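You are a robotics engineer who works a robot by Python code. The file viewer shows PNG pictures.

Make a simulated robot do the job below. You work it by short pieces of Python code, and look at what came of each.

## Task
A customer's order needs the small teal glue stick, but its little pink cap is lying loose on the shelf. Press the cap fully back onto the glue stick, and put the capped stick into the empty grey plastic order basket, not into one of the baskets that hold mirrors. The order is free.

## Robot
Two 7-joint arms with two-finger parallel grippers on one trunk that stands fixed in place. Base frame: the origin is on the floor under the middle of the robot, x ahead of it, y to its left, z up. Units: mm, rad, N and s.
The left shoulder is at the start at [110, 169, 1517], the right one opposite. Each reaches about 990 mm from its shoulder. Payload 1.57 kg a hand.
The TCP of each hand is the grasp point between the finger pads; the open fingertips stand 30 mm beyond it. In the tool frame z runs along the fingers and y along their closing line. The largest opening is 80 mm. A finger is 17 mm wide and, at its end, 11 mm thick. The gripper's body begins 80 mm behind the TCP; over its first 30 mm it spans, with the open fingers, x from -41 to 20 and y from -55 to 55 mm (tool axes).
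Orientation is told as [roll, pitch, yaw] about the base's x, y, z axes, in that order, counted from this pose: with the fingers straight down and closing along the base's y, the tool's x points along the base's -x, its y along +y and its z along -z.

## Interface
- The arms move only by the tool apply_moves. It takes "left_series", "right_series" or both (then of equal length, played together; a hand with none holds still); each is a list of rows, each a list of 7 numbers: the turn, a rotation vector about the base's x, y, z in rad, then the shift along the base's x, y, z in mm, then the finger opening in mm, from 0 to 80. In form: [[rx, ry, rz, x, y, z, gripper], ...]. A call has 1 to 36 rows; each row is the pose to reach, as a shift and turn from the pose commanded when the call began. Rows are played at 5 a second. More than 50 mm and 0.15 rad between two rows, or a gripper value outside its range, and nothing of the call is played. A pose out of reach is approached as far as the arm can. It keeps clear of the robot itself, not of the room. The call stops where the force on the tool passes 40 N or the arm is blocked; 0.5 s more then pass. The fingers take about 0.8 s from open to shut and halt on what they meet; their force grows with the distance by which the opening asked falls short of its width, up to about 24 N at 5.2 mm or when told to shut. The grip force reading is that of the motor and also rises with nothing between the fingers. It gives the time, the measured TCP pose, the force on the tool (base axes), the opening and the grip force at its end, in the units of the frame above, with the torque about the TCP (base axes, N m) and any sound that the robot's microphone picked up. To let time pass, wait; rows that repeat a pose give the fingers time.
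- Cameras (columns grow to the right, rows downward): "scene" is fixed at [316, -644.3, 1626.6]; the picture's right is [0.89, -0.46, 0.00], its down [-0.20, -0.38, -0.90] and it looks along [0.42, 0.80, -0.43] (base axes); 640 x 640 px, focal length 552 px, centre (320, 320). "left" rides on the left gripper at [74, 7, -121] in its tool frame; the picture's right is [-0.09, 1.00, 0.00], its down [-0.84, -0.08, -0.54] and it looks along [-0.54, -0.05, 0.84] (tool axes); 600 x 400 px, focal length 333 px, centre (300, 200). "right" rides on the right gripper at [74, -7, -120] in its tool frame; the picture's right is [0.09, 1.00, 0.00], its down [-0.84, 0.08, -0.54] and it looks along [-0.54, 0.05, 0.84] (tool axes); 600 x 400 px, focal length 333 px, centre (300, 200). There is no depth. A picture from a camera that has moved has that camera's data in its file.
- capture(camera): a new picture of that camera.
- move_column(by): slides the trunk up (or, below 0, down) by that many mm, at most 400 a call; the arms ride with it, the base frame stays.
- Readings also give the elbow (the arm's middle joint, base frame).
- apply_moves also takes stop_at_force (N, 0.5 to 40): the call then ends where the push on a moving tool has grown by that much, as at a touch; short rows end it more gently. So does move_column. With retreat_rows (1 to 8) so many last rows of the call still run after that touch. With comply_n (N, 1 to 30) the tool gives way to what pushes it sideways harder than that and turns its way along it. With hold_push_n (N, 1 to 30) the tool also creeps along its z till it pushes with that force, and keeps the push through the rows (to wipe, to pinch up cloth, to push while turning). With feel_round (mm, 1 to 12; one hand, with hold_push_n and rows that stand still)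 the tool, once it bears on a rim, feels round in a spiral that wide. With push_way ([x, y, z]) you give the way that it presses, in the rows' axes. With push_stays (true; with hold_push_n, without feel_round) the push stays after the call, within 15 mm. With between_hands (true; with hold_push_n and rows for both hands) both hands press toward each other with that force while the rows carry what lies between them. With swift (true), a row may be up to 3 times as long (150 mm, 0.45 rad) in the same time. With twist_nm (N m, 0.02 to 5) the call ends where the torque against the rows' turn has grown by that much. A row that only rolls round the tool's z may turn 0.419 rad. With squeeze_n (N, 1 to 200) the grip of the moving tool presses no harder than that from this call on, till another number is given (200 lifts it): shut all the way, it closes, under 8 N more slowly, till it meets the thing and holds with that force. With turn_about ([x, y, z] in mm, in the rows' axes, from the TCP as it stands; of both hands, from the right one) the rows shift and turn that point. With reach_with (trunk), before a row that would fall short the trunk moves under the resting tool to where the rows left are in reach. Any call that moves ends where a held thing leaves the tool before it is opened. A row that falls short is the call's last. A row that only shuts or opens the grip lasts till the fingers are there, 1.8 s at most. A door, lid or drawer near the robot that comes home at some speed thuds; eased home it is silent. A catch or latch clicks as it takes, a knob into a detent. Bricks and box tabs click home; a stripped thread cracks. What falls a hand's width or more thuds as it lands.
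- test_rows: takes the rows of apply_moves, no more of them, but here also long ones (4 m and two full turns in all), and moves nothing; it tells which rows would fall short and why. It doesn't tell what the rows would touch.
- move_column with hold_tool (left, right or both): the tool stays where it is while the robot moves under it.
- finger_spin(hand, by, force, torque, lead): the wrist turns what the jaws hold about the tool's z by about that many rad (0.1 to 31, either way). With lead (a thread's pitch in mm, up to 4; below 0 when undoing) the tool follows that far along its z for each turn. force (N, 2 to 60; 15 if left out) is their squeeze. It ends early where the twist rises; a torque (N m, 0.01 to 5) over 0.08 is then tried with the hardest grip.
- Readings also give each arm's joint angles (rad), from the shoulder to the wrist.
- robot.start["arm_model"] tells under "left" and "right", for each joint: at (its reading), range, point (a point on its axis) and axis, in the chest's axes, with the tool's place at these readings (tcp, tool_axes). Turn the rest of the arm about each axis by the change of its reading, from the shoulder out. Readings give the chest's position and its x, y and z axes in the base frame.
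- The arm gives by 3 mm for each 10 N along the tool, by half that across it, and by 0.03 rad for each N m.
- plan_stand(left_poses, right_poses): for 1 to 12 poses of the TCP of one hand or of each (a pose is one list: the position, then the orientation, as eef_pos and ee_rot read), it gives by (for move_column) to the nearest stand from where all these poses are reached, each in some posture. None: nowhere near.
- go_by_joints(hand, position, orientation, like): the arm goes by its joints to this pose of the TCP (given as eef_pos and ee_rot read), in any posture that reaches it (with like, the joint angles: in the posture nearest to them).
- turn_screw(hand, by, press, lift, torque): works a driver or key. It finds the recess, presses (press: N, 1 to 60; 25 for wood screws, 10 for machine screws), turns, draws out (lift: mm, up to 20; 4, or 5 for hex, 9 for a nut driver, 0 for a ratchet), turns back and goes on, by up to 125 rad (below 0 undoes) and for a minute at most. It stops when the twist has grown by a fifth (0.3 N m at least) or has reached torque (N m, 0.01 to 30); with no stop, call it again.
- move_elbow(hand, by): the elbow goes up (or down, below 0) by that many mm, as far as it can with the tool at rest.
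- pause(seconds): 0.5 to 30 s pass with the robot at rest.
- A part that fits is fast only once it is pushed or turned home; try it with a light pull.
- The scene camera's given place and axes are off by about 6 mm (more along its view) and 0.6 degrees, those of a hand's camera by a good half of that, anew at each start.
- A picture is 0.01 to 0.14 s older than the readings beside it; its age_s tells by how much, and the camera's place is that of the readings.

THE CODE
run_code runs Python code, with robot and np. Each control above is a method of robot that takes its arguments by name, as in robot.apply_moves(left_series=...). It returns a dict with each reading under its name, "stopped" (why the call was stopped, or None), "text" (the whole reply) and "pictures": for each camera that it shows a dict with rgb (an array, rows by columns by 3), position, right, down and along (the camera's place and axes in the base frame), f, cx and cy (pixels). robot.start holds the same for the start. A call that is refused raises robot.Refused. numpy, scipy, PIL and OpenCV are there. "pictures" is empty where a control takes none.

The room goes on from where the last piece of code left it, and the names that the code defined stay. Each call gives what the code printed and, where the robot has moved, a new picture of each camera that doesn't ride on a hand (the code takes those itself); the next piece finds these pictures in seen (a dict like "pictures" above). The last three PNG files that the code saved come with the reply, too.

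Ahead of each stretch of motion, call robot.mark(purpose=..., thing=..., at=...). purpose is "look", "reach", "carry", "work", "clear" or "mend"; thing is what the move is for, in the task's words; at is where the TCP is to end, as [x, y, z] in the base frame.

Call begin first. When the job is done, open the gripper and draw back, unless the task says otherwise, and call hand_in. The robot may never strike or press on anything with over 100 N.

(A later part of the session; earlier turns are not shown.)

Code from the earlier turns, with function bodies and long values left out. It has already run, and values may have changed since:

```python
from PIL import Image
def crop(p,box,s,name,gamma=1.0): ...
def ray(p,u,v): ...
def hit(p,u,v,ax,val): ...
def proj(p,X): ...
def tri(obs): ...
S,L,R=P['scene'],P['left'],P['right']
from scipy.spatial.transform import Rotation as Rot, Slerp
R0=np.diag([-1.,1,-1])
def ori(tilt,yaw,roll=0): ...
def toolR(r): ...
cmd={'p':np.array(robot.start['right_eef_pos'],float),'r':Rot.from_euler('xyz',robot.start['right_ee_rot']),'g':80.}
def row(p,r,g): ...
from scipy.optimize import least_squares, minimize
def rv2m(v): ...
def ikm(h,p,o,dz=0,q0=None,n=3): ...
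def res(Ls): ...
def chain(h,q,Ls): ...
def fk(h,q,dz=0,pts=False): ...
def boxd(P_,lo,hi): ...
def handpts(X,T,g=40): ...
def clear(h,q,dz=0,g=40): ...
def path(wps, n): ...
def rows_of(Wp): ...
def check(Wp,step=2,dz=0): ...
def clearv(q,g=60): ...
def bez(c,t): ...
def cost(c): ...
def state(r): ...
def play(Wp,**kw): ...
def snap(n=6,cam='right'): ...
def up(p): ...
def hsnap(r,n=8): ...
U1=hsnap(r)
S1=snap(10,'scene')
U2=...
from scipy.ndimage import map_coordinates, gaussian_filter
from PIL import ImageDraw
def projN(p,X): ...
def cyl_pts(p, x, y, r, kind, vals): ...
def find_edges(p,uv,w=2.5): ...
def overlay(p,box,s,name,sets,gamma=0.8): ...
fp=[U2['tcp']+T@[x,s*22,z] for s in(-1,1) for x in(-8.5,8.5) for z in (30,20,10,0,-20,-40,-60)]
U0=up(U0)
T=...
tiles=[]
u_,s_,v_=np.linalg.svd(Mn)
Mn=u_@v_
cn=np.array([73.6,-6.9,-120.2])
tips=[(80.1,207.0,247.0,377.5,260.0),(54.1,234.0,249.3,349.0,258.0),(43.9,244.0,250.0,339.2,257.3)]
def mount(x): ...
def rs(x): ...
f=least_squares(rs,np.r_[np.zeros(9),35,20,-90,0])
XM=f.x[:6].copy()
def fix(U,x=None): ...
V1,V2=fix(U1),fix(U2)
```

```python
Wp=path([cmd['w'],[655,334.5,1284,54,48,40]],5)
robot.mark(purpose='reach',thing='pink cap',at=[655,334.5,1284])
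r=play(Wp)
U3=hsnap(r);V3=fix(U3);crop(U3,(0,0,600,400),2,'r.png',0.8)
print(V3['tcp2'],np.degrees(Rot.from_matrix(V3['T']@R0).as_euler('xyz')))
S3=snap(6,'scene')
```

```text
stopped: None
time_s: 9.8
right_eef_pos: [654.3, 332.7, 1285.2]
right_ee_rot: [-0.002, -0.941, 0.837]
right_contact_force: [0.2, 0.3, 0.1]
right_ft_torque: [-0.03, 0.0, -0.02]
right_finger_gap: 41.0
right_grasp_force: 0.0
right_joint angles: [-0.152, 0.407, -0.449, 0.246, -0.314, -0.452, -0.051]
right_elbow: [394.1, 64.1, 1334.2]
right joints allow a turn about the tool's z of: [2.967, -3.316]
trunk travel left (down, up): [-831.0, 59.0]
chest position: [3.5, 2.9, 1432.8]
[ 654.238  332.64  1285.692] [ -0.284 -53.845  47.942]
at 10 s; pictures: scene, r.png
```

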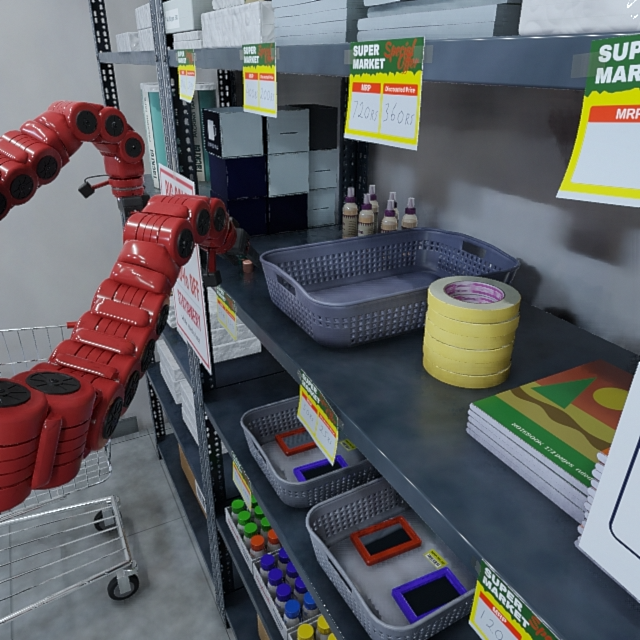

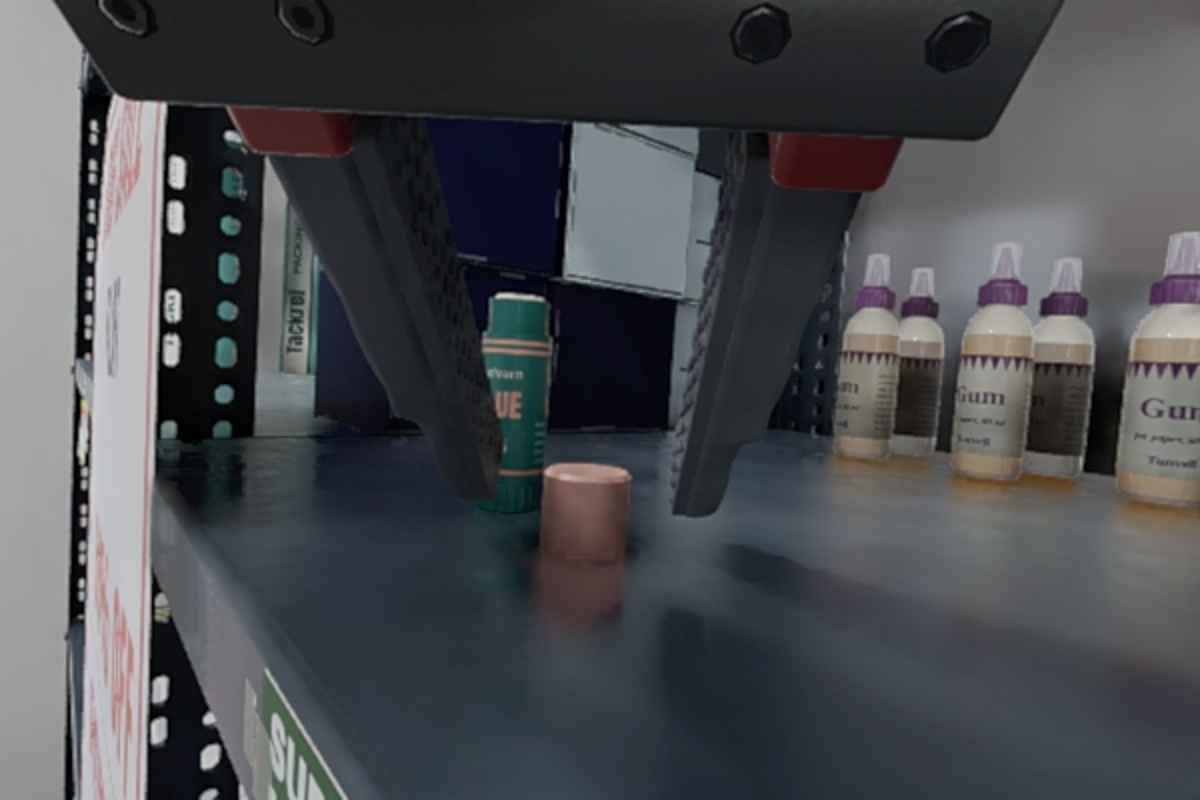

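```python
import cv2
def gray(p): return p.setdefault('gr',(p['flt']@[.3,.5,.2]).astype(np.float32))
def handmask(p):
    g=p['gap'];m=np.zeros((400,600),np.uint8);k=(g-41)/2
    cv2.fillPoly(m,[np.int32([[20,0],[55,55],[495,76],[540,0]])],1)
    cv2.fillPoly(m,[np.int32([[108-4.8*k,50],[120-4.6*k,80],[190-2.4*k,210],[220-2.1*k,254],[252-2.1*k,254],[256-1.9*k,218],[218-3.3*k,55]])],1)
    cv2.fillPoly(m,[np.int32([[456+4.8*k,65],[445+4.6*k,100],[388+2.4*k,224],[360+2.1*k,262],[331+2.1*k,262],[333+1.9*k,220],[359+3.3*k,60]])],1)
    return m
def warp_patch(pa,pb,X,uv,h,nrm=None):
    # affine map of patch in a -> b by a plane through X
    o,d=ray(pa,*uv);n=np.array([d[0],d[1],0]) if nrm is None else nrm
    def f(u,v):
        o,d=ray(pa,u,v);return proj(pb,o+d*((X-o)@n)/(d@n))
    c=f(*uv);return c,np.c_[f(uv[0]+1,uv[1])-c,f(uv[0],uv[1]+1)-c]
def samp(p,c,A,h):
    g=np.mgrid[-h:h+1,-h:h+1][::-1].reshape(2,-1).astype(float);Q=A@g+np.array(c)[:,None]
    return map_coordinates(p.setdefault('gs',gaussian_filter(gray(p),0.6)),[Q[1]-.5,Q[0]-.5],order=1,mode='nearest')
def nz(a): a=a-a.mean();return a/(np.linalg.norm(a)+1e-6)
def match(pa,pb,uv,X=None,h=6):
    t=nz(samp(pa,uv,np.eye(2),h));o,d=ray(pa,*uv);best=(-1,)
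    Xs=[X] if X is not None else [o+d/i for i in np.linspace(1/1500,1/110,70)]
    for X_ in Xs:
        c,A=warp_patch(pa,pb,X_,uv,h)
        for du in (-2,0,2):
            for dv in (-2,0,2):
                s=t@nz(samp(pb,c+[du,dv],A,h))
                if s>best[0]:best=(s,c+[du,dv],A)
    s,c,A=best
    f=least_squares(lambda x:np.r_[nz(samp(pb,c+x[:2],A+x[2:].reshape(2,2),h).astype(float))-t,x[2:]*0.3],np.zeros(6),diff_step=None,x_scale=1,method='trf',jac=lambda x:np.array([(np.r_[nz(samp(pb,c+(x+e)[:2],A+(x+e)[2:].reshape(2,2),h).astype(float)),(x+e)[2:]*.3]-np.r_[nz(samp(pb,c+(x-e)[:2],A+(x-e)[2:].reshape(2,2),h).astype(float)),(x-e)[2:]*.3])/(2*e.sum()) for e in np.diag([.2,.2,.03,.03,.03,.03])]).T,max_nfev=15)
    c=c+f.x[:2];s=1-0.5*(f.fun[:-4]**2).sum()
    m=pb.setdefault('mk',cv2.dilate(handmask(pb),np.ones((11,11),np.uint8)))
    ok=8<c[0]<592 and 8<c[1]<392 and not m[int(c[1]),int(c[0])]
    return c,(s if ok else -1)
VS=[V1,V2,V3]
m=cv2.dilate(handmask(V2),np.ones((13,13),np.uint8));m[255:,135:]=1;m[368:,170:200]=0;m[188:330,240:325]=1
pts=cv2.goodFeaturesToTrack(gray(V2),150,0.01,7,mask=1-m).reshape(-1,2)+.5
pts=np.vstack([pts,[[262,247],[259,264],[262,234]]])
TR=[]
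for uv in pts:
    c3,s3=match(V2,V3,uv)
    if s3<0.93: continue
    X,e=tri([(V2,*uv),(V3,*c3)])
    if np.abs(e).max()>1.5 or (X-V2['position'])@V2['along']<50: continue
    tr={1:np.array(uv),2:c3,'X':X}
    c1,s1=match(V2,V1,uv,X)
    if s1>0.9:
        X1,e=tri([(V1,*c1),(V2,*uv),(V3,*c3)])
        if np.abs(e).max()<2.5: tr[0]=c1;tr['X']=X1
    TR.append(tr)
print(len(TR),sum(0 in t for t in TR))
overlay(V2,(0,0,600,400),2,'r.png',[([t[1] for t in TR],'yellow'),([t[1] for t in TR if 0 in t],'red')])
crop(V3,(225,135,345,295),8,'r2.png',0.7)
print(tri([(V1,276,221.7),(V2,269,200.0),(V3,260,146.8)]))
```

```text
70 23
(array([ 674.305,  393.623, 1314.233]), [array([ 0.6, -0.5]), array([0.5, 0.6]), array([-1.6,  0.3])])
at 10 s; pictures: r.png, r2.png
```

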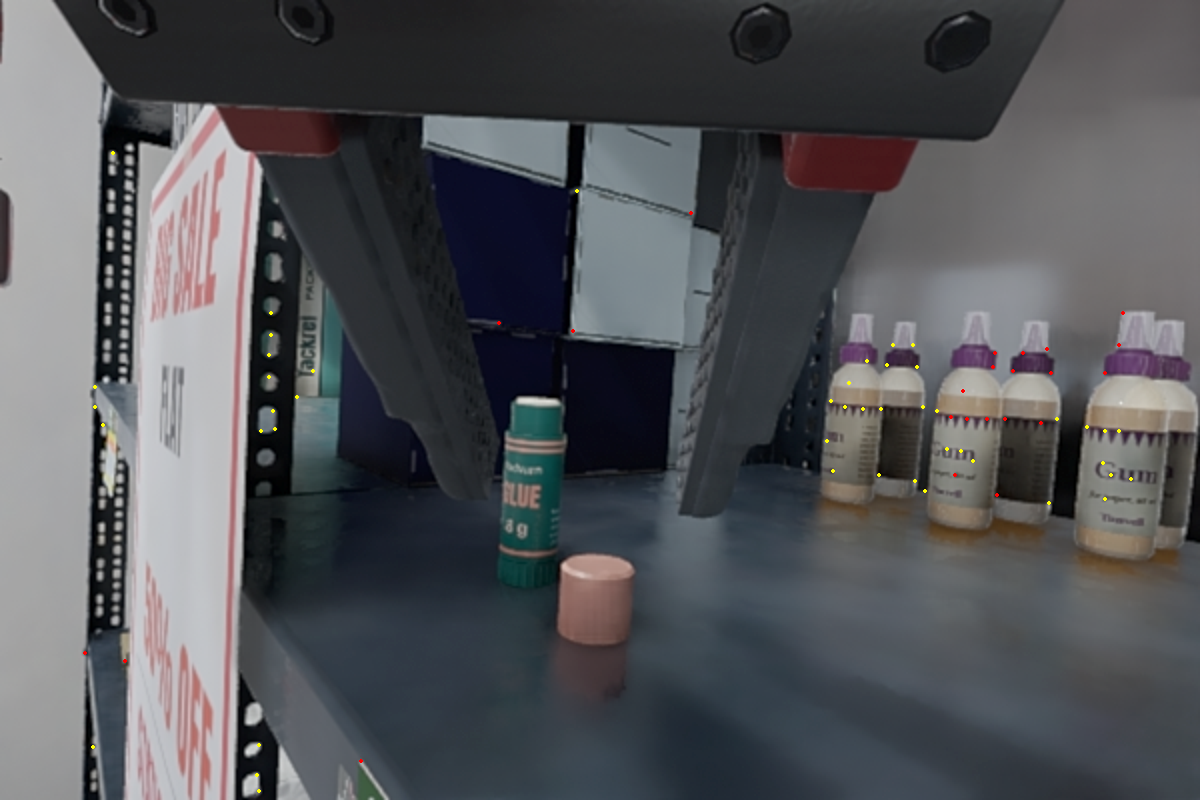

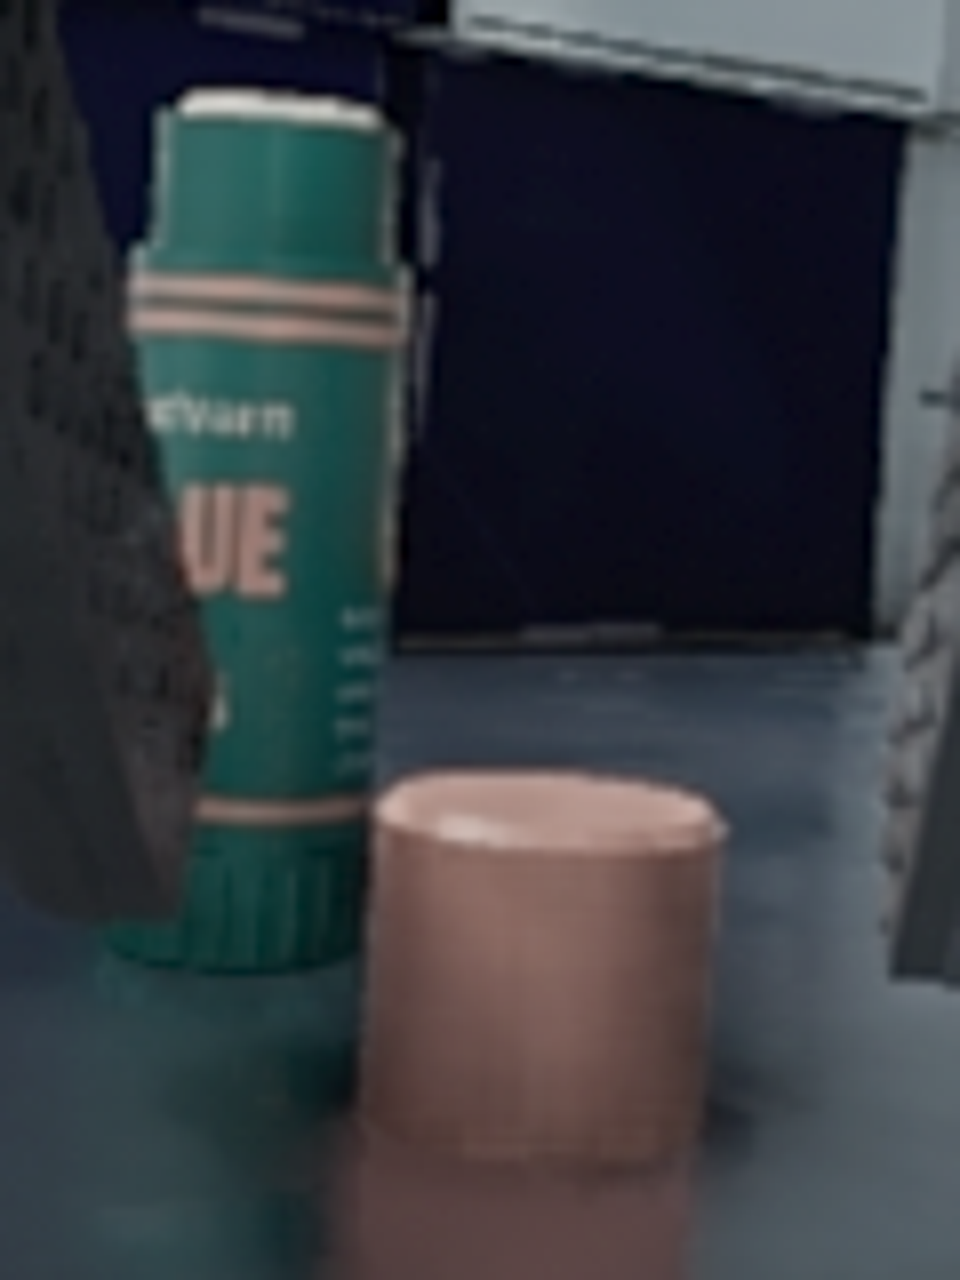

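```python
G=dict(cx=675,cy=356.8,sx=683,sy=406.5,zs=1246,rc=11,rct=10,hc=21.5,hc2=20.5,rb=11,rn=9.5,h1=12,h2=50.5,h3=53.6,hn=67.5,bias=0.)
def zring(p,u,v,g):
    o,d=ray(p,u,v);D=np.hypot(g['sx']-o[0],g['sy']-o[1])-11;return o[2]+d[2]*D/np.hypot(d[0],d[1])-g['zs']
G['h1'],G['h2'],G['h3'],G['hn']=[zring(V2,u,v,G) for u,v in [(264,277.2),(267,225.6),(267.5,221.3),(269,202.7)]]
print(G)
arc=np.linspace(-.9,.9,11)
def curves(p,g):
    zs=g['zs'];c=(g['cx'],g['cy']);s=(g['sx'],g['sy']);o={}
    for k in 'LR':
        o['cap'+k]=cyl_pts(p,*c,g['rc'],k,zs+np.linspace(3,18,9))
        o['body'+k]=cyl_pts(p,*s,g['rb'],k,zs+np.linspace(15,48,11))
        o['neck'+k]=cyl_pts(p,*s,g['rn'],k,zs+np.linspace(58,65,5))
    o['capB']=cyl_pts(p,*c,g['rc'],('F',zs),arc);o['capT']=cyl_pts(p,*c,g['rct'],('B',zs+g['hc']),arc);o['capF']=cyl_pts(p,*c,g['rc'],('F',zs+g['hc2']),arc)
    for k in '123': o['ring'+k]=cyl_pts(p,*s,g['rb'],('F',zs+g['h'+k]),arc)
    o['stB']=cyl_pts(p,*s,g['rb'],('F',zs),arc*.7);o['stT']=cyl_pts(p,*s,g['rn']-1,('F',zs+g['hn']),arc*.7)
    return o
def find_ridge(p,uv,w=1.8):
    t=np.gradient(uv,axis=0);t/=np.linalg.norm(t,axis=1)[:,None];n=np.c_[t[:,1],-t[:,0]];s=np.arange(-w,w+.01,.05)
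    im=p.setdefault('sm',gaussian_filter(p['flt'],(0.5,0.5,0)));Q=uv[:,None,:]+s[None,:,None]*n[:,None,:]
    V=map_coordinates(im[...,0],[Q[...,1]-.5,Q[...,0]-.5],order=3);i=V.argmax(1);return uv+s[i][:,None]*n,n,V.max(1)-V.min(1)
def moved(V,d,mr=np.zeros(3)):
    C=rv2m(d[3:6])@np.c_[V['right'],V['down'],V['along']]@rv2m(mr)
    return dict(position=V['position']+d[:3],right=C[:,0],down=C[:,1],along=C[:,2],f=V['f'],cx=V['cx'],cy=V['cy'])
def measure(V,cam,g,skip=(),w=2.5):
    E={};mk=handmask(V)
    for k,X in curves(cam,g).items():
        if any(k.startswith(s) for s in skip): continue
        uv=projN(cam,X);e,n,st=find_ridge(V,uv) if k.startswith('ring') else find_edges(V,uv,w)
        ok=(st>3)&(mk[np.clip(uv[:,1].astype(int),0,399),uv[:,0].astype(int)]==0)&(uv[:,1]<397)
        E[k]=(e,n,ok)
    return E
KEYS=list(G)
def BA(VS,G,D,MR,SK,TR,w=2.5):
    Es=[measure(V,moved(V,d,MR),G,sk,w) for V,d,sk in zip(VS,D,SK)];nv=len(VS);ng=len(KEYS)
    UV=np.array([[t.get(i,[0,0]) for i in range(nv)] for t in TR],float);Wt=np.array([[i in t for i in range(nv)] for t in TR],float)
    def un(x): return dict(zip(KEYS,x[:ng])),x[ng:ng+6*nv].reshape(nv,6),x[-3:]
    def f(x,full=False):
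        g,D,MR=un(x);o=[];cams=[moved(V,d,MR) for V,d in zip(VS,D)];rep=[]
        for cam,E in zip(cams,Es):
            C=curves(cam,g);rp={}
            for k,(e,n,ok) in E.items():
                r_=((projN(cam,C[k])-e)*n).sum(1)
                if k[-1]=='L': r_=r_+g['bias']
                if k[-1]=='R': r_=r_-g['bias']
                o.append(r_[ok]/(0.35 if k.startswith('ring') else 1.2 if k in('stB','capB','stT') else 0.6));rp[k]=round(float(np.median(r_[ok])),2) if full and ok.any() else None
            rep.append(rp)
        A=np.zeros((len(TR),3,3));b=np.zeros((len(TR),3))
        for i,c in enumerate(cams):
            d=c['along']+np.outer((UV[:,i,0]-300)/c['f'],c['right'])+np.outer((UV[:,i,1]-200)/c['f'],c['down']);d/=np.linalg.norm(d,axis=1)[:,None]
            M=(np.eye(3)-d[:,:,None]*d[:,None,:])*(Wt[:,i]/np.array([np.sum((t['X']-VS[i]['position'])**2) for t in TR])*1e5)[:,None,None];A+=M;b+=M@c['position']
        X=np.linalg.solve(A,b[...,None])[...,0];fe=[]
        for i,c in enumerate(cams): fe.append(((projN(c,X)-UV[:,i])[Wt[:,i]>0]).ravel()/0.35)
        o+=fe;o.append((D/[.7,.7,.7,.003,.003,.003]).ravel());o.append(MR/0.004);o.append([g['bias']/.3,(g['rc']-g['rct']-1)/.5])
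        if full: return rep,np.median(np.abs(np.concatenate(fe)))*.35,X,cams
        return np.concatenate(o)
    x0=np.r_[[G[k] for k in KEYS],np.ravel(D),MR];scl=np.r_[np.ones(ng),np.tile([1,1,1,.003,.003,.003],nv),[.003]*3]
    s=least_squares(lambda y:f(x0+y*scl),np.zeros(len(x0)),loss='soft_l1',max_nfev=40,diff_step=None)
    x=x0+s.x*scl;g,D,MR=un(x);cov=np.linalg.pinv(s.jac.T@s.jac)*np.outer(scl,scl)
    return g,D,MR,f(x,True),Es,cov
D=np.zeros((3,6));MR=np.zeros(3);SK=[(),(),()]
for w in (3,2,1.5):
    G,D,MR,(rep,fe,XF,cams),Es,cov=BA(VS,G,D,MR,SK,TR,w)
    print({k:round(float(v),2) for k,v in G.items()})
print(D,MR,fe,np.sqrt(np.diag(cov))[:5]);[print(x) for x in rep]
ims=[]
for V,c,E,box in zip(VS,cams,Es,[(245,205,320,305),(230,185,335,325),(215,135,335,295)]):
    s=560/(box[2]-box[0]);overlay(V,box,s,'t.png',[(np.vstack([projN(c,X) for X in curves(c,G).values()]),'yellow'),(np.vstack([e[ok] for e,n,ok in E.values()]),'red')]);ims.append(np.array(Image.open('t.png'))[:744,:558])
import os;os.remove('t.png');Image.fromarray(np.hstack(ims)).save('r.png')
```

```text
{'cx': 675, 'cy': 356.8, 'sx': 683, 'sy': 406.5, 'zs': 1246, 'rc': 11, 'rct': 10, 'hc': 21.5, 'hc2': 20.5, 'rb': 11, 'rn': 9.5, 'h1': np.float64(13.11255343872358), 'h2': np.float64(50.15585405613638), 'h3': np.float64(53.222952966975754), 'hn': np.float64(66.41352984159516), 'bias': 0.0}
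{'cx': 669.41, 'cy': 349.61, 'sx': 677.27, 'sy': 397.3, 'zs': 1250.81, 'rc': 10.57, 'rct': 9.6, 'hc': 19.6, 'hc2': 18.34, 'rb': 10.44, 'rn': 9.23, 'h1': 11.92, 'h2': 47.32, 'h3': 49.85, 'hn': 64.18, 'bias': -0.14}
{'cx': 668.98, 'cy': 348.8, 'sx': 676.51, 'sy': 395.97, 'zs': 1251.36, 'rc': 10.56, 'rct': 9.59, 'hc': 19.43, 'hc2': 18.17, 'rb': 10.42, 'rn': 8.81, 'h1': 11.89, 'h2': 47.03, 'h3': 49.48, 'hn': 64.26, 'bias': -0.14}
{'cx': 668.96, 'cy': 348.79, 'sx': 676.52, 'sy': 396.05, 'zs': 1251.36, 'rc': 10.56, 'rct': 9.59, 'hc': 19.43, 'hc2': 18.17, 'rb': 10.44, 'rn': 8.87, 'h1': 11.86, 'h2': 47.02, 'h3': 49.46, 'hn': 64.25, 'bias': -0.13}
[[-0.018 -0.116 -0.002 -0.001 -0.003 -0.001]
 [ 0.36  -0.412 -0.656  0.001 -0.001  0.001]
 [-0.335  0.632  0.661  0.     0.002  0.   ]] [ 0.003  0.001 -0.002] 0.06269581567859817 [1.415 1.668 1.504 1.963 1.416]
{'capL': -0.04, 'bodyL': -0.1, 'neckL': 1.04, 'capR': -0.07, 'bodyR': 0.04, 'neckR': 0.21, 'capB': 0.1, 'capT': 0.1, 'capF': 0.1, 'ring1': -0.15, 'ring2': -0.15, 'ring3': 1.8, 'stB': 0.22, 'stT': -1.19}
{'capL': -0.15, 'bodyL': 0.1, 'neckL': -0.54, 'capR': 0.12, 'bodyR': -0.37, 'neckR': 0.48, 'capB': 0.11, 'capT': 0.01, 'capF': 0.1, 'ring1': 0.1, 'ring2': 0.05, 'ring3': -0.06, 'stB': -0.26, 'stT': -0.5}
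{'capL': -0.02, 'bodyL': None, 'neckL': -0.26, 'capR': 0.15, 'bodyR': 0.45, 'neckR': 0.49, 'capB': -0.43, 'capT': -0.01, 'capF': -0.08, 'ring1': -0.04, 'ring2': -0.0, 'ring3': -0.05, 'stB': 0.35, 'stT': 1.12}
at 10 s; pictures: r.png
```

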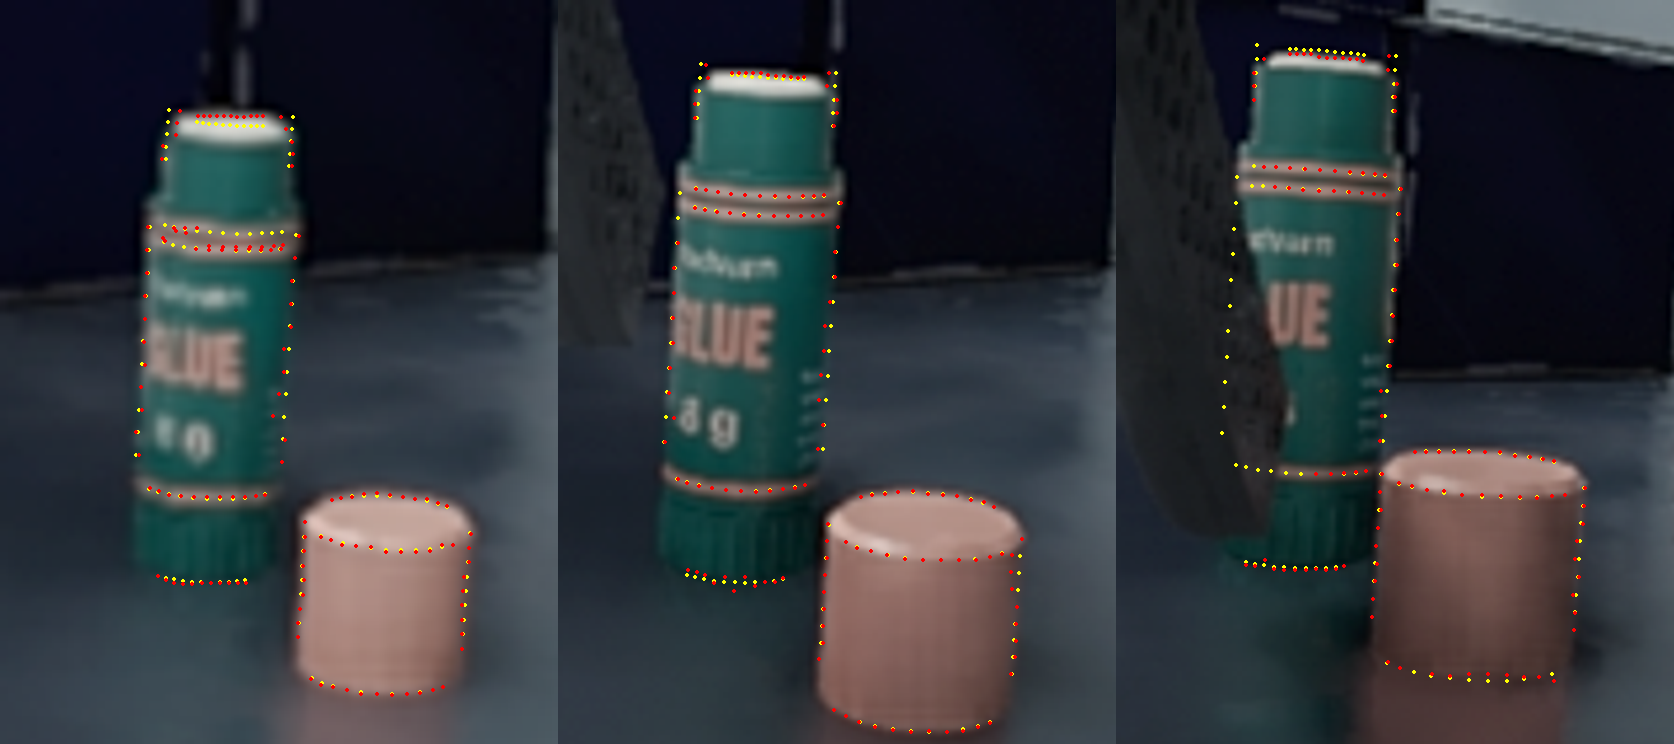

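```python
def curves(p,g):
    zs=g['zs'];c=(g['cx'],g['cy']);s=(g['sx'],g['sy']);o={}
    for k in 'LR':
        o['cap'+k]=cyl_pts(p,*c,g['rc'],k,zs+np.linspace(3,16,9))
        o['body'+k]=cyl_pts(p,*s,g['rb'],k,zs+np.linspace(15,45,11))
        o['neck'+k]=cyl_pts(p,*s,g['rn'],k,zs+np.linspace(54,60,5))
    o['capB']=cyl_pts(p,*c,g['rc'],('F',zs),arc);o['capT']=cyl_pts(p,*c,g['rct'],('B',zs+g['hc']),arc);o['capF']=cyl_pts(p,*c,g['rc'],('F',zs+g['hc2']),arc)
    for k in '123': o['ring'+k]=cyl_pts(p,*s,g['rb'],('F',zs+g['h'+k]),arc)
    o['stB']=cyl_pts(p,*s,g['rb'],('F',zs),arc*.7);o['stT']=cyl_pts(p,*s,g['rn']-.7,('F',zs+g['hn']),arc*.7)
    return o
G['hn']=62.0;SK=[('ring2','ring3'),(),()]
for w in (1.8,1.5):
    G,D,MR,(rep,fe,XF,cams),Es,cov=BA(VS,G,D,MR,SK,TR,w)
    print({k:round(float(v),2) for k,v in G.items()})
print(D,MR,fe,np.sqrt(np.diag(cov))[:5]);[print(x) for x in rep]
fw=np.array([np.cos(np.radians(48)),np.sin(np.radians(48)),0]);lf=np.array([-fw[1],fw[0],0])
tc=V3['tcp2']+D[2,:3];d=np.array([G['cx'],G['cy'],G['zs']])-tc;print('cap rel tcp',d@fw,d@lf,d[2])
print('scene check',proj(S1,[G['sx'],G['sy'],G['zs']+63.5])-[242.1,233.6],proj(S1,[G['cx'],G['cy'],G['zs']+19.4])-[248.3,262])
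for V in (V1,V3): print(proj(S1,V['tcp2']+V['T']@[8.5,-V['gap']/2-4,30]))
crop(S3,(190,215,280,295),11,'s.png',0.6)
crop(S1,(190,215,280,295),11,'s2.png',0.6)
```

```text
{'cx': 668.97, 'cy': 348.84, 'sx': 676.55, 'sy': 396.06, 'zs': 1251.22, 'rc': 10.53, 'rct': 9.6, 'hc': 19.43, 'hc2': 18.17, 'rb': 10.34, 'rn': 9.17, 'h1': 11.87, 'h2': 47.02, 'h3': 49.53, 'hn': 62.14, 'bias': -0.08}
{'cx': 669.02, 'cy': 348.89, 'sx': 676.55, 'sy': 396.09, 'zs': 1251.23, 'rc': 10.52, 'rct': 9.56, 'hc': 19.46, 'hc2': 18.19, 'rb': 10.34, 'rn': 9.15, 'h1': 11.89, 'h2': 47.05, 'h3': 49.56, 'hn': 62.18, 'bias': -0.05}
[[-0.003 -0.139 -0.    -0.001 -0.003 -0.001]
 [ 0.38  -0.431 -0.638  0.001 -0.001  0.001]
 [-0.376  0.723  0.637  0.     0.002 -0.   ]] [ 0.003  0.001 -0.002] 0.06620005019632913 [1.47  1.766 1.561 2.095 1.397]
{'capL': 0.04, 'bodyL': -0.02, 'neckL': -0.15, 'capR': -0.13, 'bodyR': 0.07, 'neckR': 0.28, 'capB': 0.09, 'capT': 0.09, 'capF': 0.1, 'ring1': -0.11, 'stB': 0.27, 'stT': 0.01}
{'capL': 0.02, 'bodyL': -0.08, 'neckL': -0.06, 'capR': -0.03, 'bodyR': -0.23, 'neckR': 0.07, 'capB': 0.1, 'capT': -0.0, 'capF': 0.1, 'ring1': 0.09, 'ring2': -0.0, 'ring3': -0.05, 'stB': -0.23, 'stT': 0.01}
{'capL': 0.01, 'bodyL': None, 'neckL': 0.34, 'capR': 0.08, 'bodyR': 0.28, 'neckR': -0.02, 'capB': -0.47, 'capT': -0.01, 'capF': -0.02, 'ring1': -0.06, 'ring2': 0.01, 'ring3': 0.06, 'stB': 0.26, 'stT': 0.02}
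cap rel tcp 21.683153307633074 -0.8795913889917111 -35.09716643367892
scene check [-1.827 -3.489] [-2.006 -3.863]
[224.528 259.027]
[257.684 264.147]
at 10 s; pictures: s.png, s2.png
```

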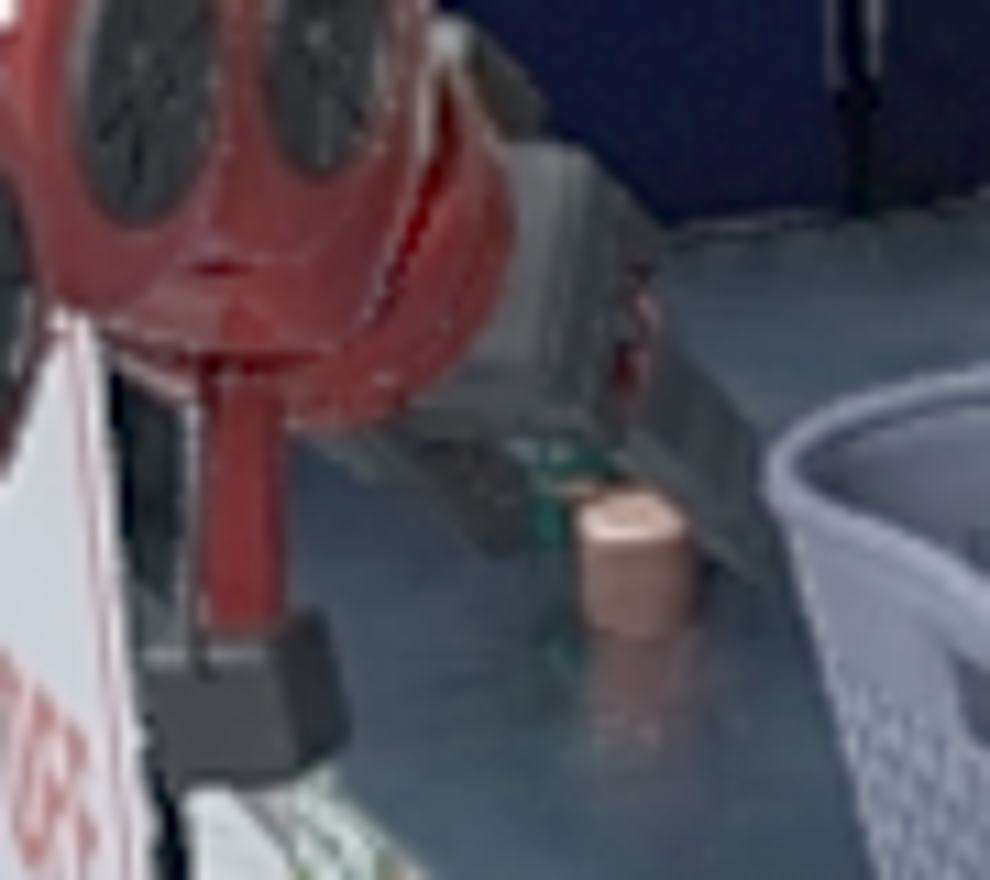

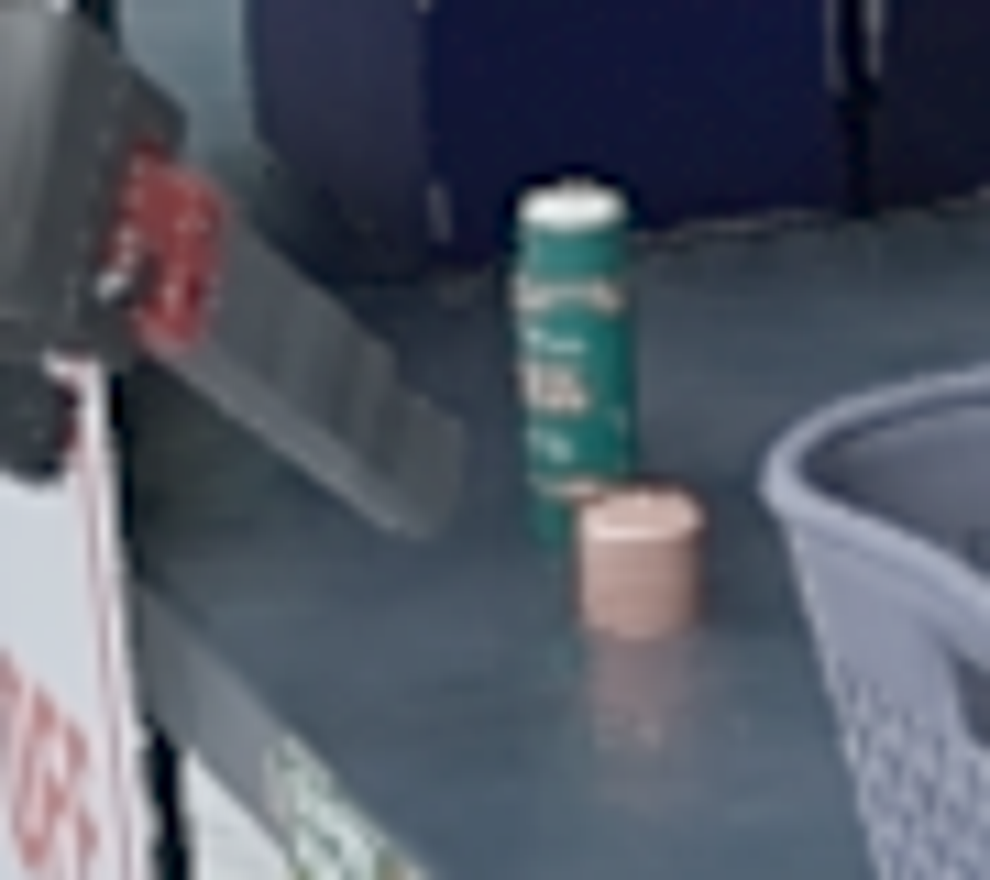

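```python
pg=cmd['p']+5.4*fw-0.7*lf+[0,0,-7.6]
robot.mark(purpose='reach',thing='pink cap',at=list(pg))
r=play(path([cmd['w'],[*pg,54,48,32]],3),stop_at_force=5)
U4=hsnap(r);V4=fix(U4);print(V4['tcp2'])
crop(U4,(200,110,400,290),5,'r.png',0.7)
if not r['stopped']:
    r=play(np.array([[*pg,54,48,0]]))
    U5=hsnap(r);V5=fix(U5);print(V5['tcp2'])
    crop(U5,(200,110,400,290),5,'r2.png',0.7)
```

```text
stopped: None
time_s: 11.2
right_eef_pos: [659.4, 336.8, 1275.3]
right_ee_rot: [0.002, -0.946, 0.835]
right_contact_force: [0.2, 0.3, -0.7]
right_ft_torque: [-0.02, 0.01, 0.01]
right_finger_gap: 31.1
right_grasp_force: 0.1
right_joint angles: [-0.15, 0.41, -0.438, 0.234, -0.293, -0.435, -0.044]
right_elbow: [400.7, 63.5, 1329.2]
right joints allow a turn about the tool's z of: [2.967, -3.142]
trunk travel left (down, up): [-831.0, 59.0]
chest position: [3.3, 2.9, 1432.8]
[ 658.511  337.584 1275.743]
stopped: None
time_s: 12.0
right_eef_pos: [659.2, 336.8, 1274.9]
right_ee_rot: [0.003, -0.944, 0.835]
right_contact_force: [0.0, -0.6, 0.2]
right_mean force: [-0.19, -0.34, -0.08]
right_ft_torque: [0.02, 0.0, 0.0]
right_finger_gap: 20.1
right_grasp_force: 23.8
right_joint angles: [-0.152, 0.408, -0.44, 0.234, -0.293, -0.435, -0.044]
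right_elbow: [397.8, 64.0, 1329.7]
right joints allow a turn about the tool's z of: [2.967, -3.142]
trunk travel left (down, up): [-831.0, 59.0]
chest position: [3.4, 2.9, 1432.8]
[ 658.317  337.56  1275.258]
at 12 s; pictures: scene, r.png, r2.png
```

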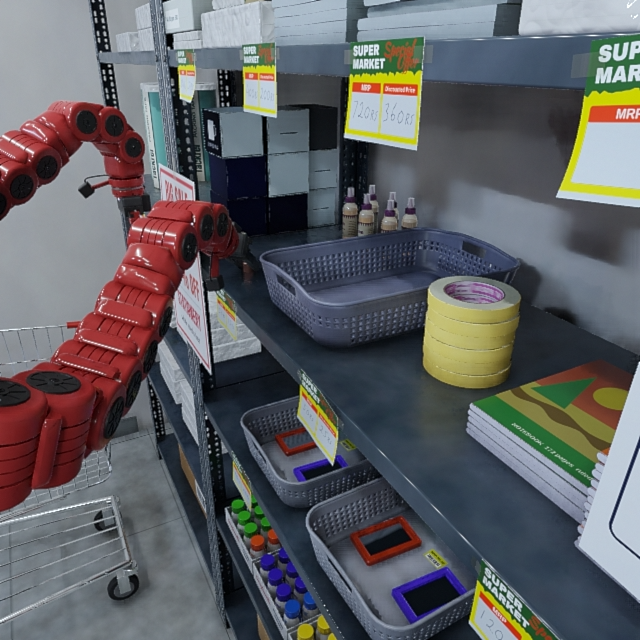

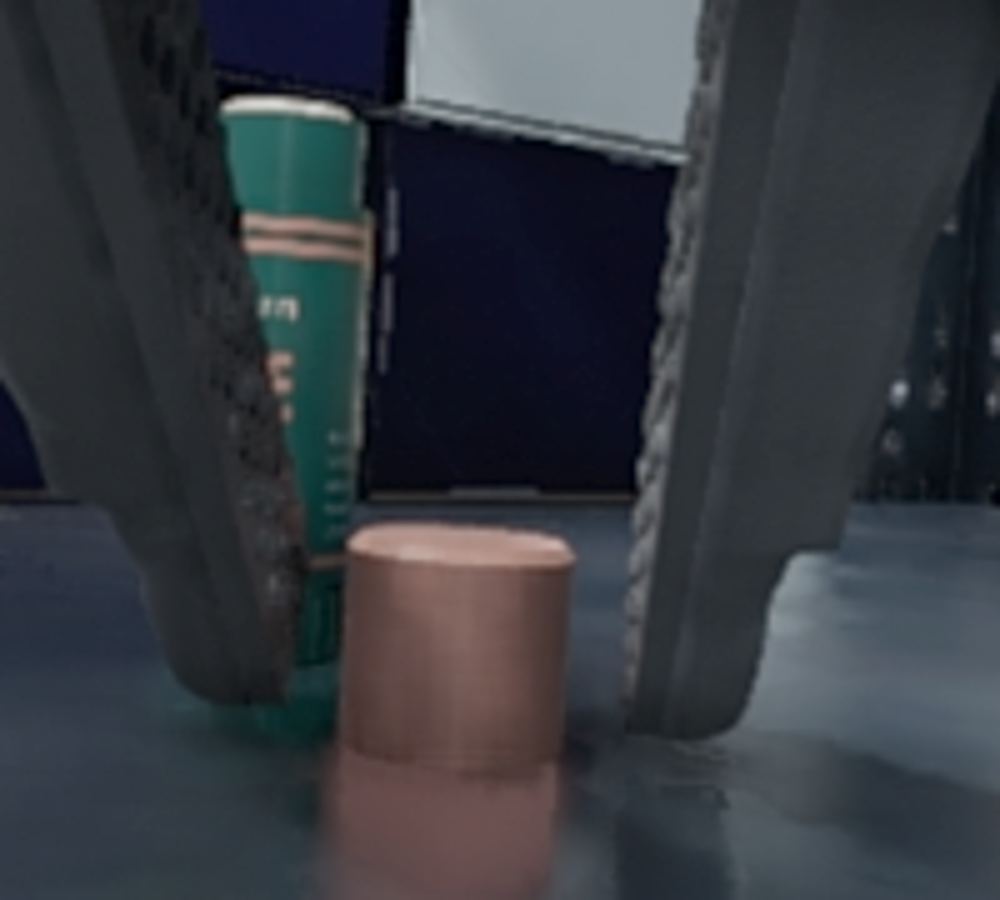

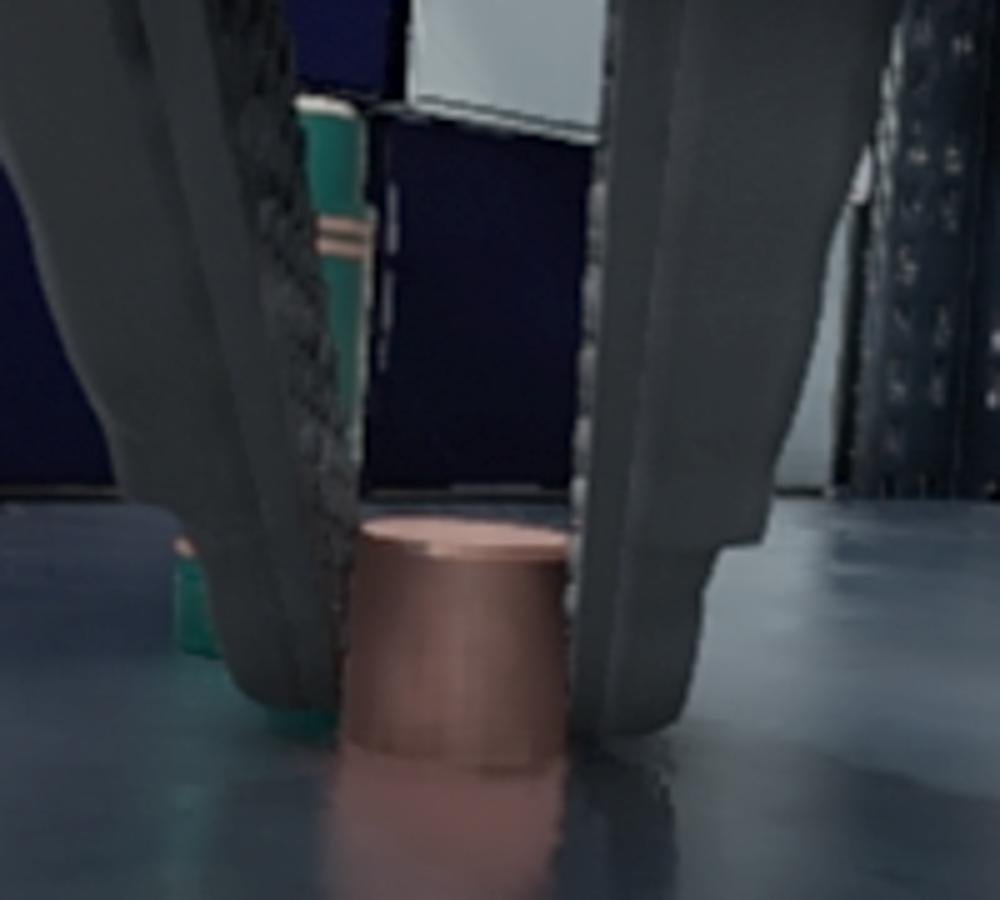

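```python
p0=cmd['p'].copy()
Wp=path([cmd['w'],[*(p0+[1,6,40]),54,48,0],[*(p0+[3,20,72]),54,48,0],[*(p0+[7.5,47.2,70]),54,48,0]],10)
t=robot.test_rows(right_series=rows_of(Wp))['text'];print(t)
if 'short' not in t:
    robot.mark(purpose='carry',thing='pink cap',at=list(Wp[-1,:3]))
    r=play(Wp)
    U6=hsnap(r);V6=fix(U6);print(V6['tcp2'],V6['tcp2']-V5['tcp2'])
    crop(U6,(0,0,600,400),2,'r.png',0.7)
    crop(U6,(220,195,360,400),6,'r2.png',0.7)
```

```text
every row is in reach
stopped: None
time_s: 14.5
right_eef_pos: [665.7, 384.1, 1347.0]
right_ee_rot: [0.004, -0.941, 0.833]
right_contact_force: [-1.4, 0.1, 0.0]
right_ft_torque: [-0.01, 0.02, 0.0]
right_finger_gap: 20.1
right_grasp_force: 24.5
right_joint angles: [-0.272, 0.564, -0.333, 0.103, -0.042, -0.379, 0.136]
right_elbow: [421.0, 81.3, 1423.4]
right joints allow a turn about the tool's z of: [3.316, -3.142]
trunk travel left (down, up): [-831.0, 59.0]
chest position: [3.4, 3.2, 1432.8]
[ 665.656  384.209 1347.846] [ 7.339 46.649 72.588]
at 14 s; pictures: scene, r.png, r2.png
```

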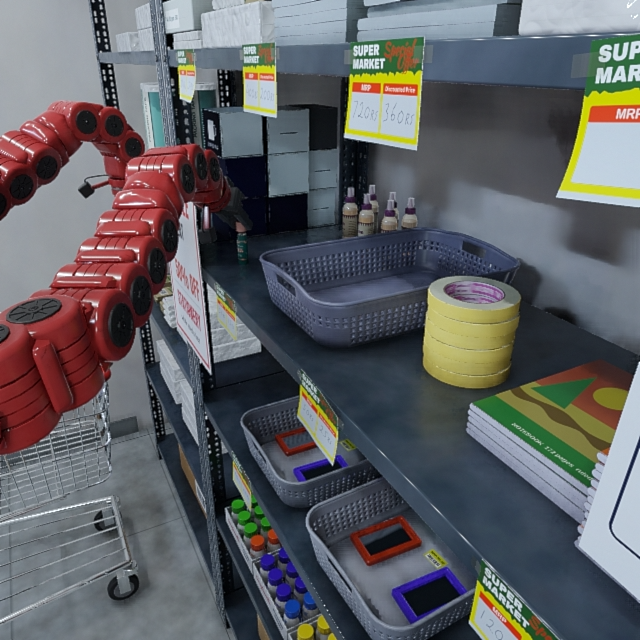

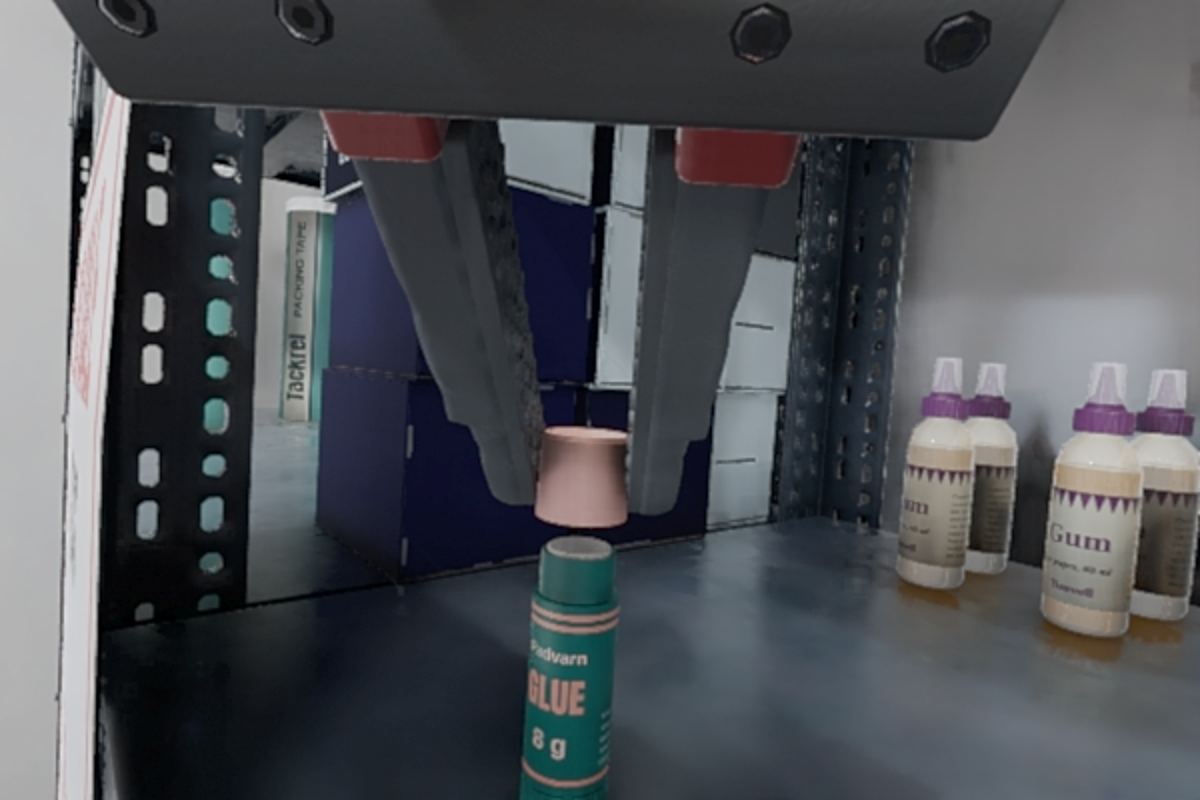

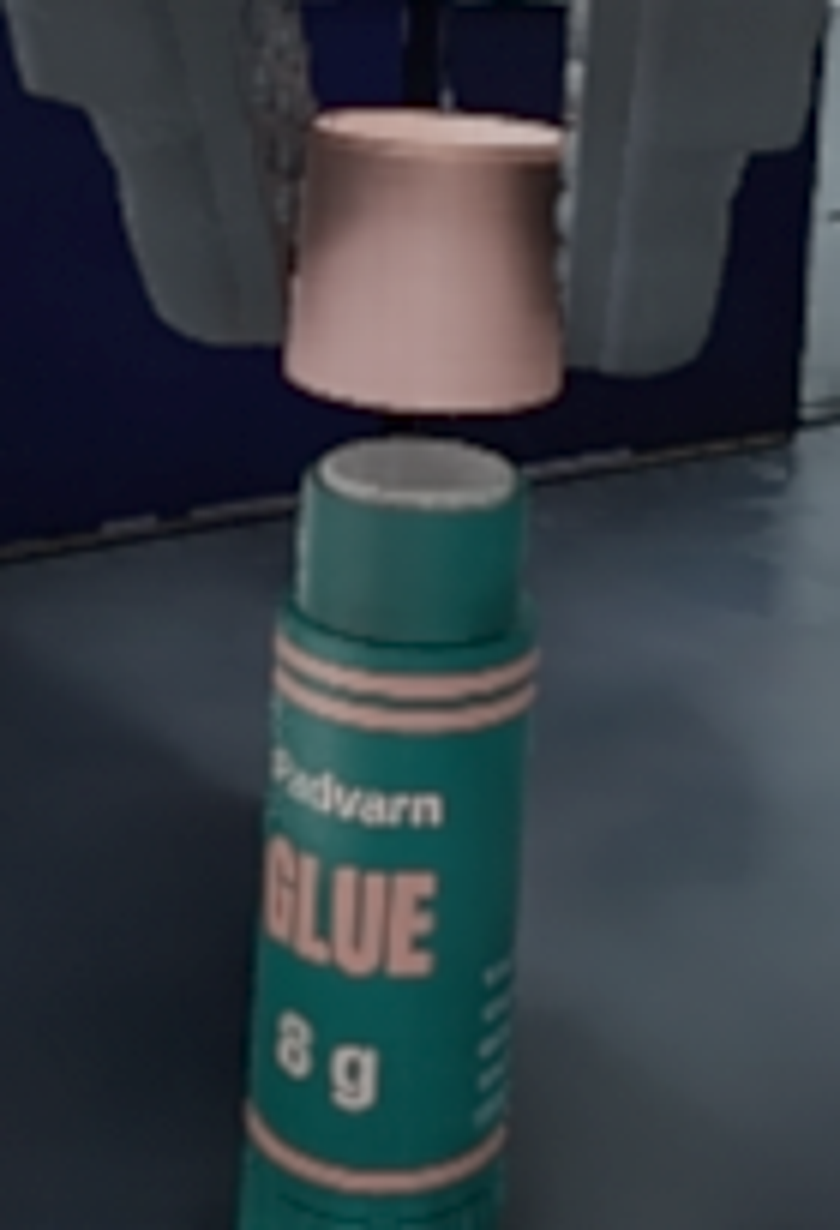

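```python
for t,X in zip(TR,XF): t['X']=X
for t in TR:
    c,s=match(V3,V4,t[2],t['X'])
    if s>0.93 and np.linalg.norm(c-proj(V4,t['X']))<3: t[3]=c
    c,s=match(V2,V6,t[1],t['X'])
    if s>0.9 and np.linalg.norm(c-proj(V6,t['X']))<5: t[4]=c
print(sum(3 in t for t in TR),sum(4 in t for t in TR))
VS=[V1,V2,V3,V4,V6];SK=[('ring2','ring3'),(),(),('stB',),('cap','stB')]
D=np.vstack([D[:3],np.zeros((2,6))])
# start values of the new views from points and hand-read marks
for i,extra in ((3,[('ring3',(259.5,155))]),(4,[('ring3',(287.5,309.6)),('ring1',(282.3,392))])):
    tt_=[t for t in TR if i in t]
    def f(d):
        c=moved(VS[i],d,MR);return np.r_[(projN(c,[t['X'] for t in tt_])-[t[i] for t in tt_]).ravel()/.6,np.ravel([(projN(c,curves(c,G)[k][5])-uv)/.4 for k,uv in extra]),d/[1,1,1,.003,.003,.003]]
    D[i]=least_squares(f,np.zeros(6),loss='soft_l1',x_scale=[1,1,1,.003,.003,.003]).x
print(D)
for w in (2,1.5):
    G,D,MR,(rep,fe,XF,cams),Es,cov=BA(VS,G,D,MR,SK,TR,w)
    print({k:round(float(v),2) for k,v in G.items()})
print(D,MR,fe);[print(x) for x in rep[3:]]
def CM(c): return np.c_[c['right'],c['down'],c['along']]
def cap_in(cam):
    o=[]
    for h in (0,19.4):
        Xc=CM(cams[3]).T@(np.array([G['cx'],G['cy'],G['zs']+h])-cams[3]['position']);o.append(cam['position']+CM(cam)@Xc)
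    return o
b,tp=cap_in(cams[4]);st=np.array([G['sx'],G['sy'],G['zs']])
print('cap bottom rel stick: fw,left,h',(b-st)@fw,(b-st)@lf,(b-st)[2],'axis',(tp-b)/19.4)
# direct fit of the held cap in this picture
def capfit(V,cam,b0,show=None):
    def cv_(x):
        Rr=rv2m(x[3]*lf+x[4]*fw);o={}
        for k in 'LR': o[k]=cyl_pts(cam,x[0],x[1],G['rc'],k,x[2]+(np.linspace(1,10,7) if k=='L' else np.linspace(.8,4,4)))
        o['B']=cyl_pts(cam,x[0],x[1],G['rc'],('F',x[2]),np.linspace(-1.2,1.2,21));o['T']=cyl_pts(cam,x[0],x[1],G['rct'],('B',x[2]+G['hc']),arc)
        return {k:projN(cam,(X-x[:3])@Rr.T+x[:3]) for k,X in o.items()}
    x=np.r_[b0,0,0]
    for w in (2.5,1.5):
        E={k:find_edges(V,uv,w) for k,uv in cv_(x).items()}
        x=least_squares(lambda x:np.r_[np.concatenate([((uv-E[k][0])*E[k][1]).sum(1) for k,uv in cv_(x).items()])/.3,x[3:]/.03],x,loss='soft_l1',x_scale=[1,1,1,.02,.02]).x
    return x,cv_(x)
x,cc=capfit(V6,cams[4],b+[0,0,.6]);print('direct',(x[:3]-st)@fw,(x[:3]-st)@lf,x[2]-st[2],np.degrees(x[3:]))
overlay(V6,(240,200,340,400),6,'r.png',[(np.vstack(list(cc.values())),'yellow'),(np.vstack([projN(cams[4],X) for k,X in curves(cams[4],G).items() if k[:3]!='cap']),'red')],0.7)
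S6=snap(8,'scene');crop(S6,(210,195,275,275),12,'s.png',0.55)
```

```text
54 36
[[-0.003 -0.139 -0.    -0.001 -0.003 -0.001]
 [ 0.38  -0.431 -0.638  0.001 -0.001  0.001]
 [-0.376  0.723  0.637  0.     0.002 -0.   ]
 [-0.006  0.191  1.513 -0.     0.002 -0.   ]
 [ 0.096  0.786 -1.541 -0.    -0.005  0.001]]
{'cx': 669.13, 'cy': 349.21, 'sx': 676.9, 'sy': 396.42, 'zs': 1251.05, 'rc': 10.41, 'rct': 9.63, 'hc': 19.55, 'hc2': 18.24, 'rb': 10.08, 'rn': 8.89, 'h1': 11.96, 'h2': 47.29, 'h3': 49.81, 'hn': 62.85, 'bias': 0.17}
{'cx': 669.2, 'cy': 349.2, 'sx': 676.9, 'sy': 396.4, 'zs': 1250.94, 'rc': 10.43, 'rct': 9.67, 'hc': 19.5, 'hc2': 18.21, 'rb': 10.09, 'rn': 8.93, 'h1': 11.9, 'h2': 47.24, 'h3': 49.76, 'hn': 63.09, 'bias': 0.15}
[[-0.01  -0.277  0.026  0.    -0.002 -0.001]
 [ 0.289 -0.534 -0.57   0.001 -0.     0.001]
 [-0.56   0.625  0.382  0.001  0.002 -0.   ]
 [ 0.135 -0.151  1.02   0.001  0.001  0.   ]
 [ 0.047  0.426 -0.706 -0.002 -0.002 -0.   ]] [0.003 0.002 0.   ] 0.12056594918463759
{'capL': -0.12, 'bodyL': None, 'neckL': None, 'capR': -0.08, 'bodyR': 0.49, 'neckR': 0.01, 'capB': -0.1, 'capT': 0.08, 'capF': -0.05, 'ring1': -0.11, 'ring2': 0.08, 'ring3': 0.04, 'stT': -0.91}
{'bodyL': 0.06, 'neckL': 0.19, 'bodyR': -0.47, 'neckR': -1.16, 'ring1': -0.01, 'ring2': -0.08, 'ring3': -0.06, 'stT': 0.47}
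cap bottom rel stick: fw,left,h -0.4614811467154718 0.3406420211684312 70.34896261670406 axis [-0.001  0.003  1.   ]
direct -1.8545282630227669 0.0035964318042009447 71.12548292260203 [-0.174  0.209]
at 14 s; pictures: r.png, s.png
```

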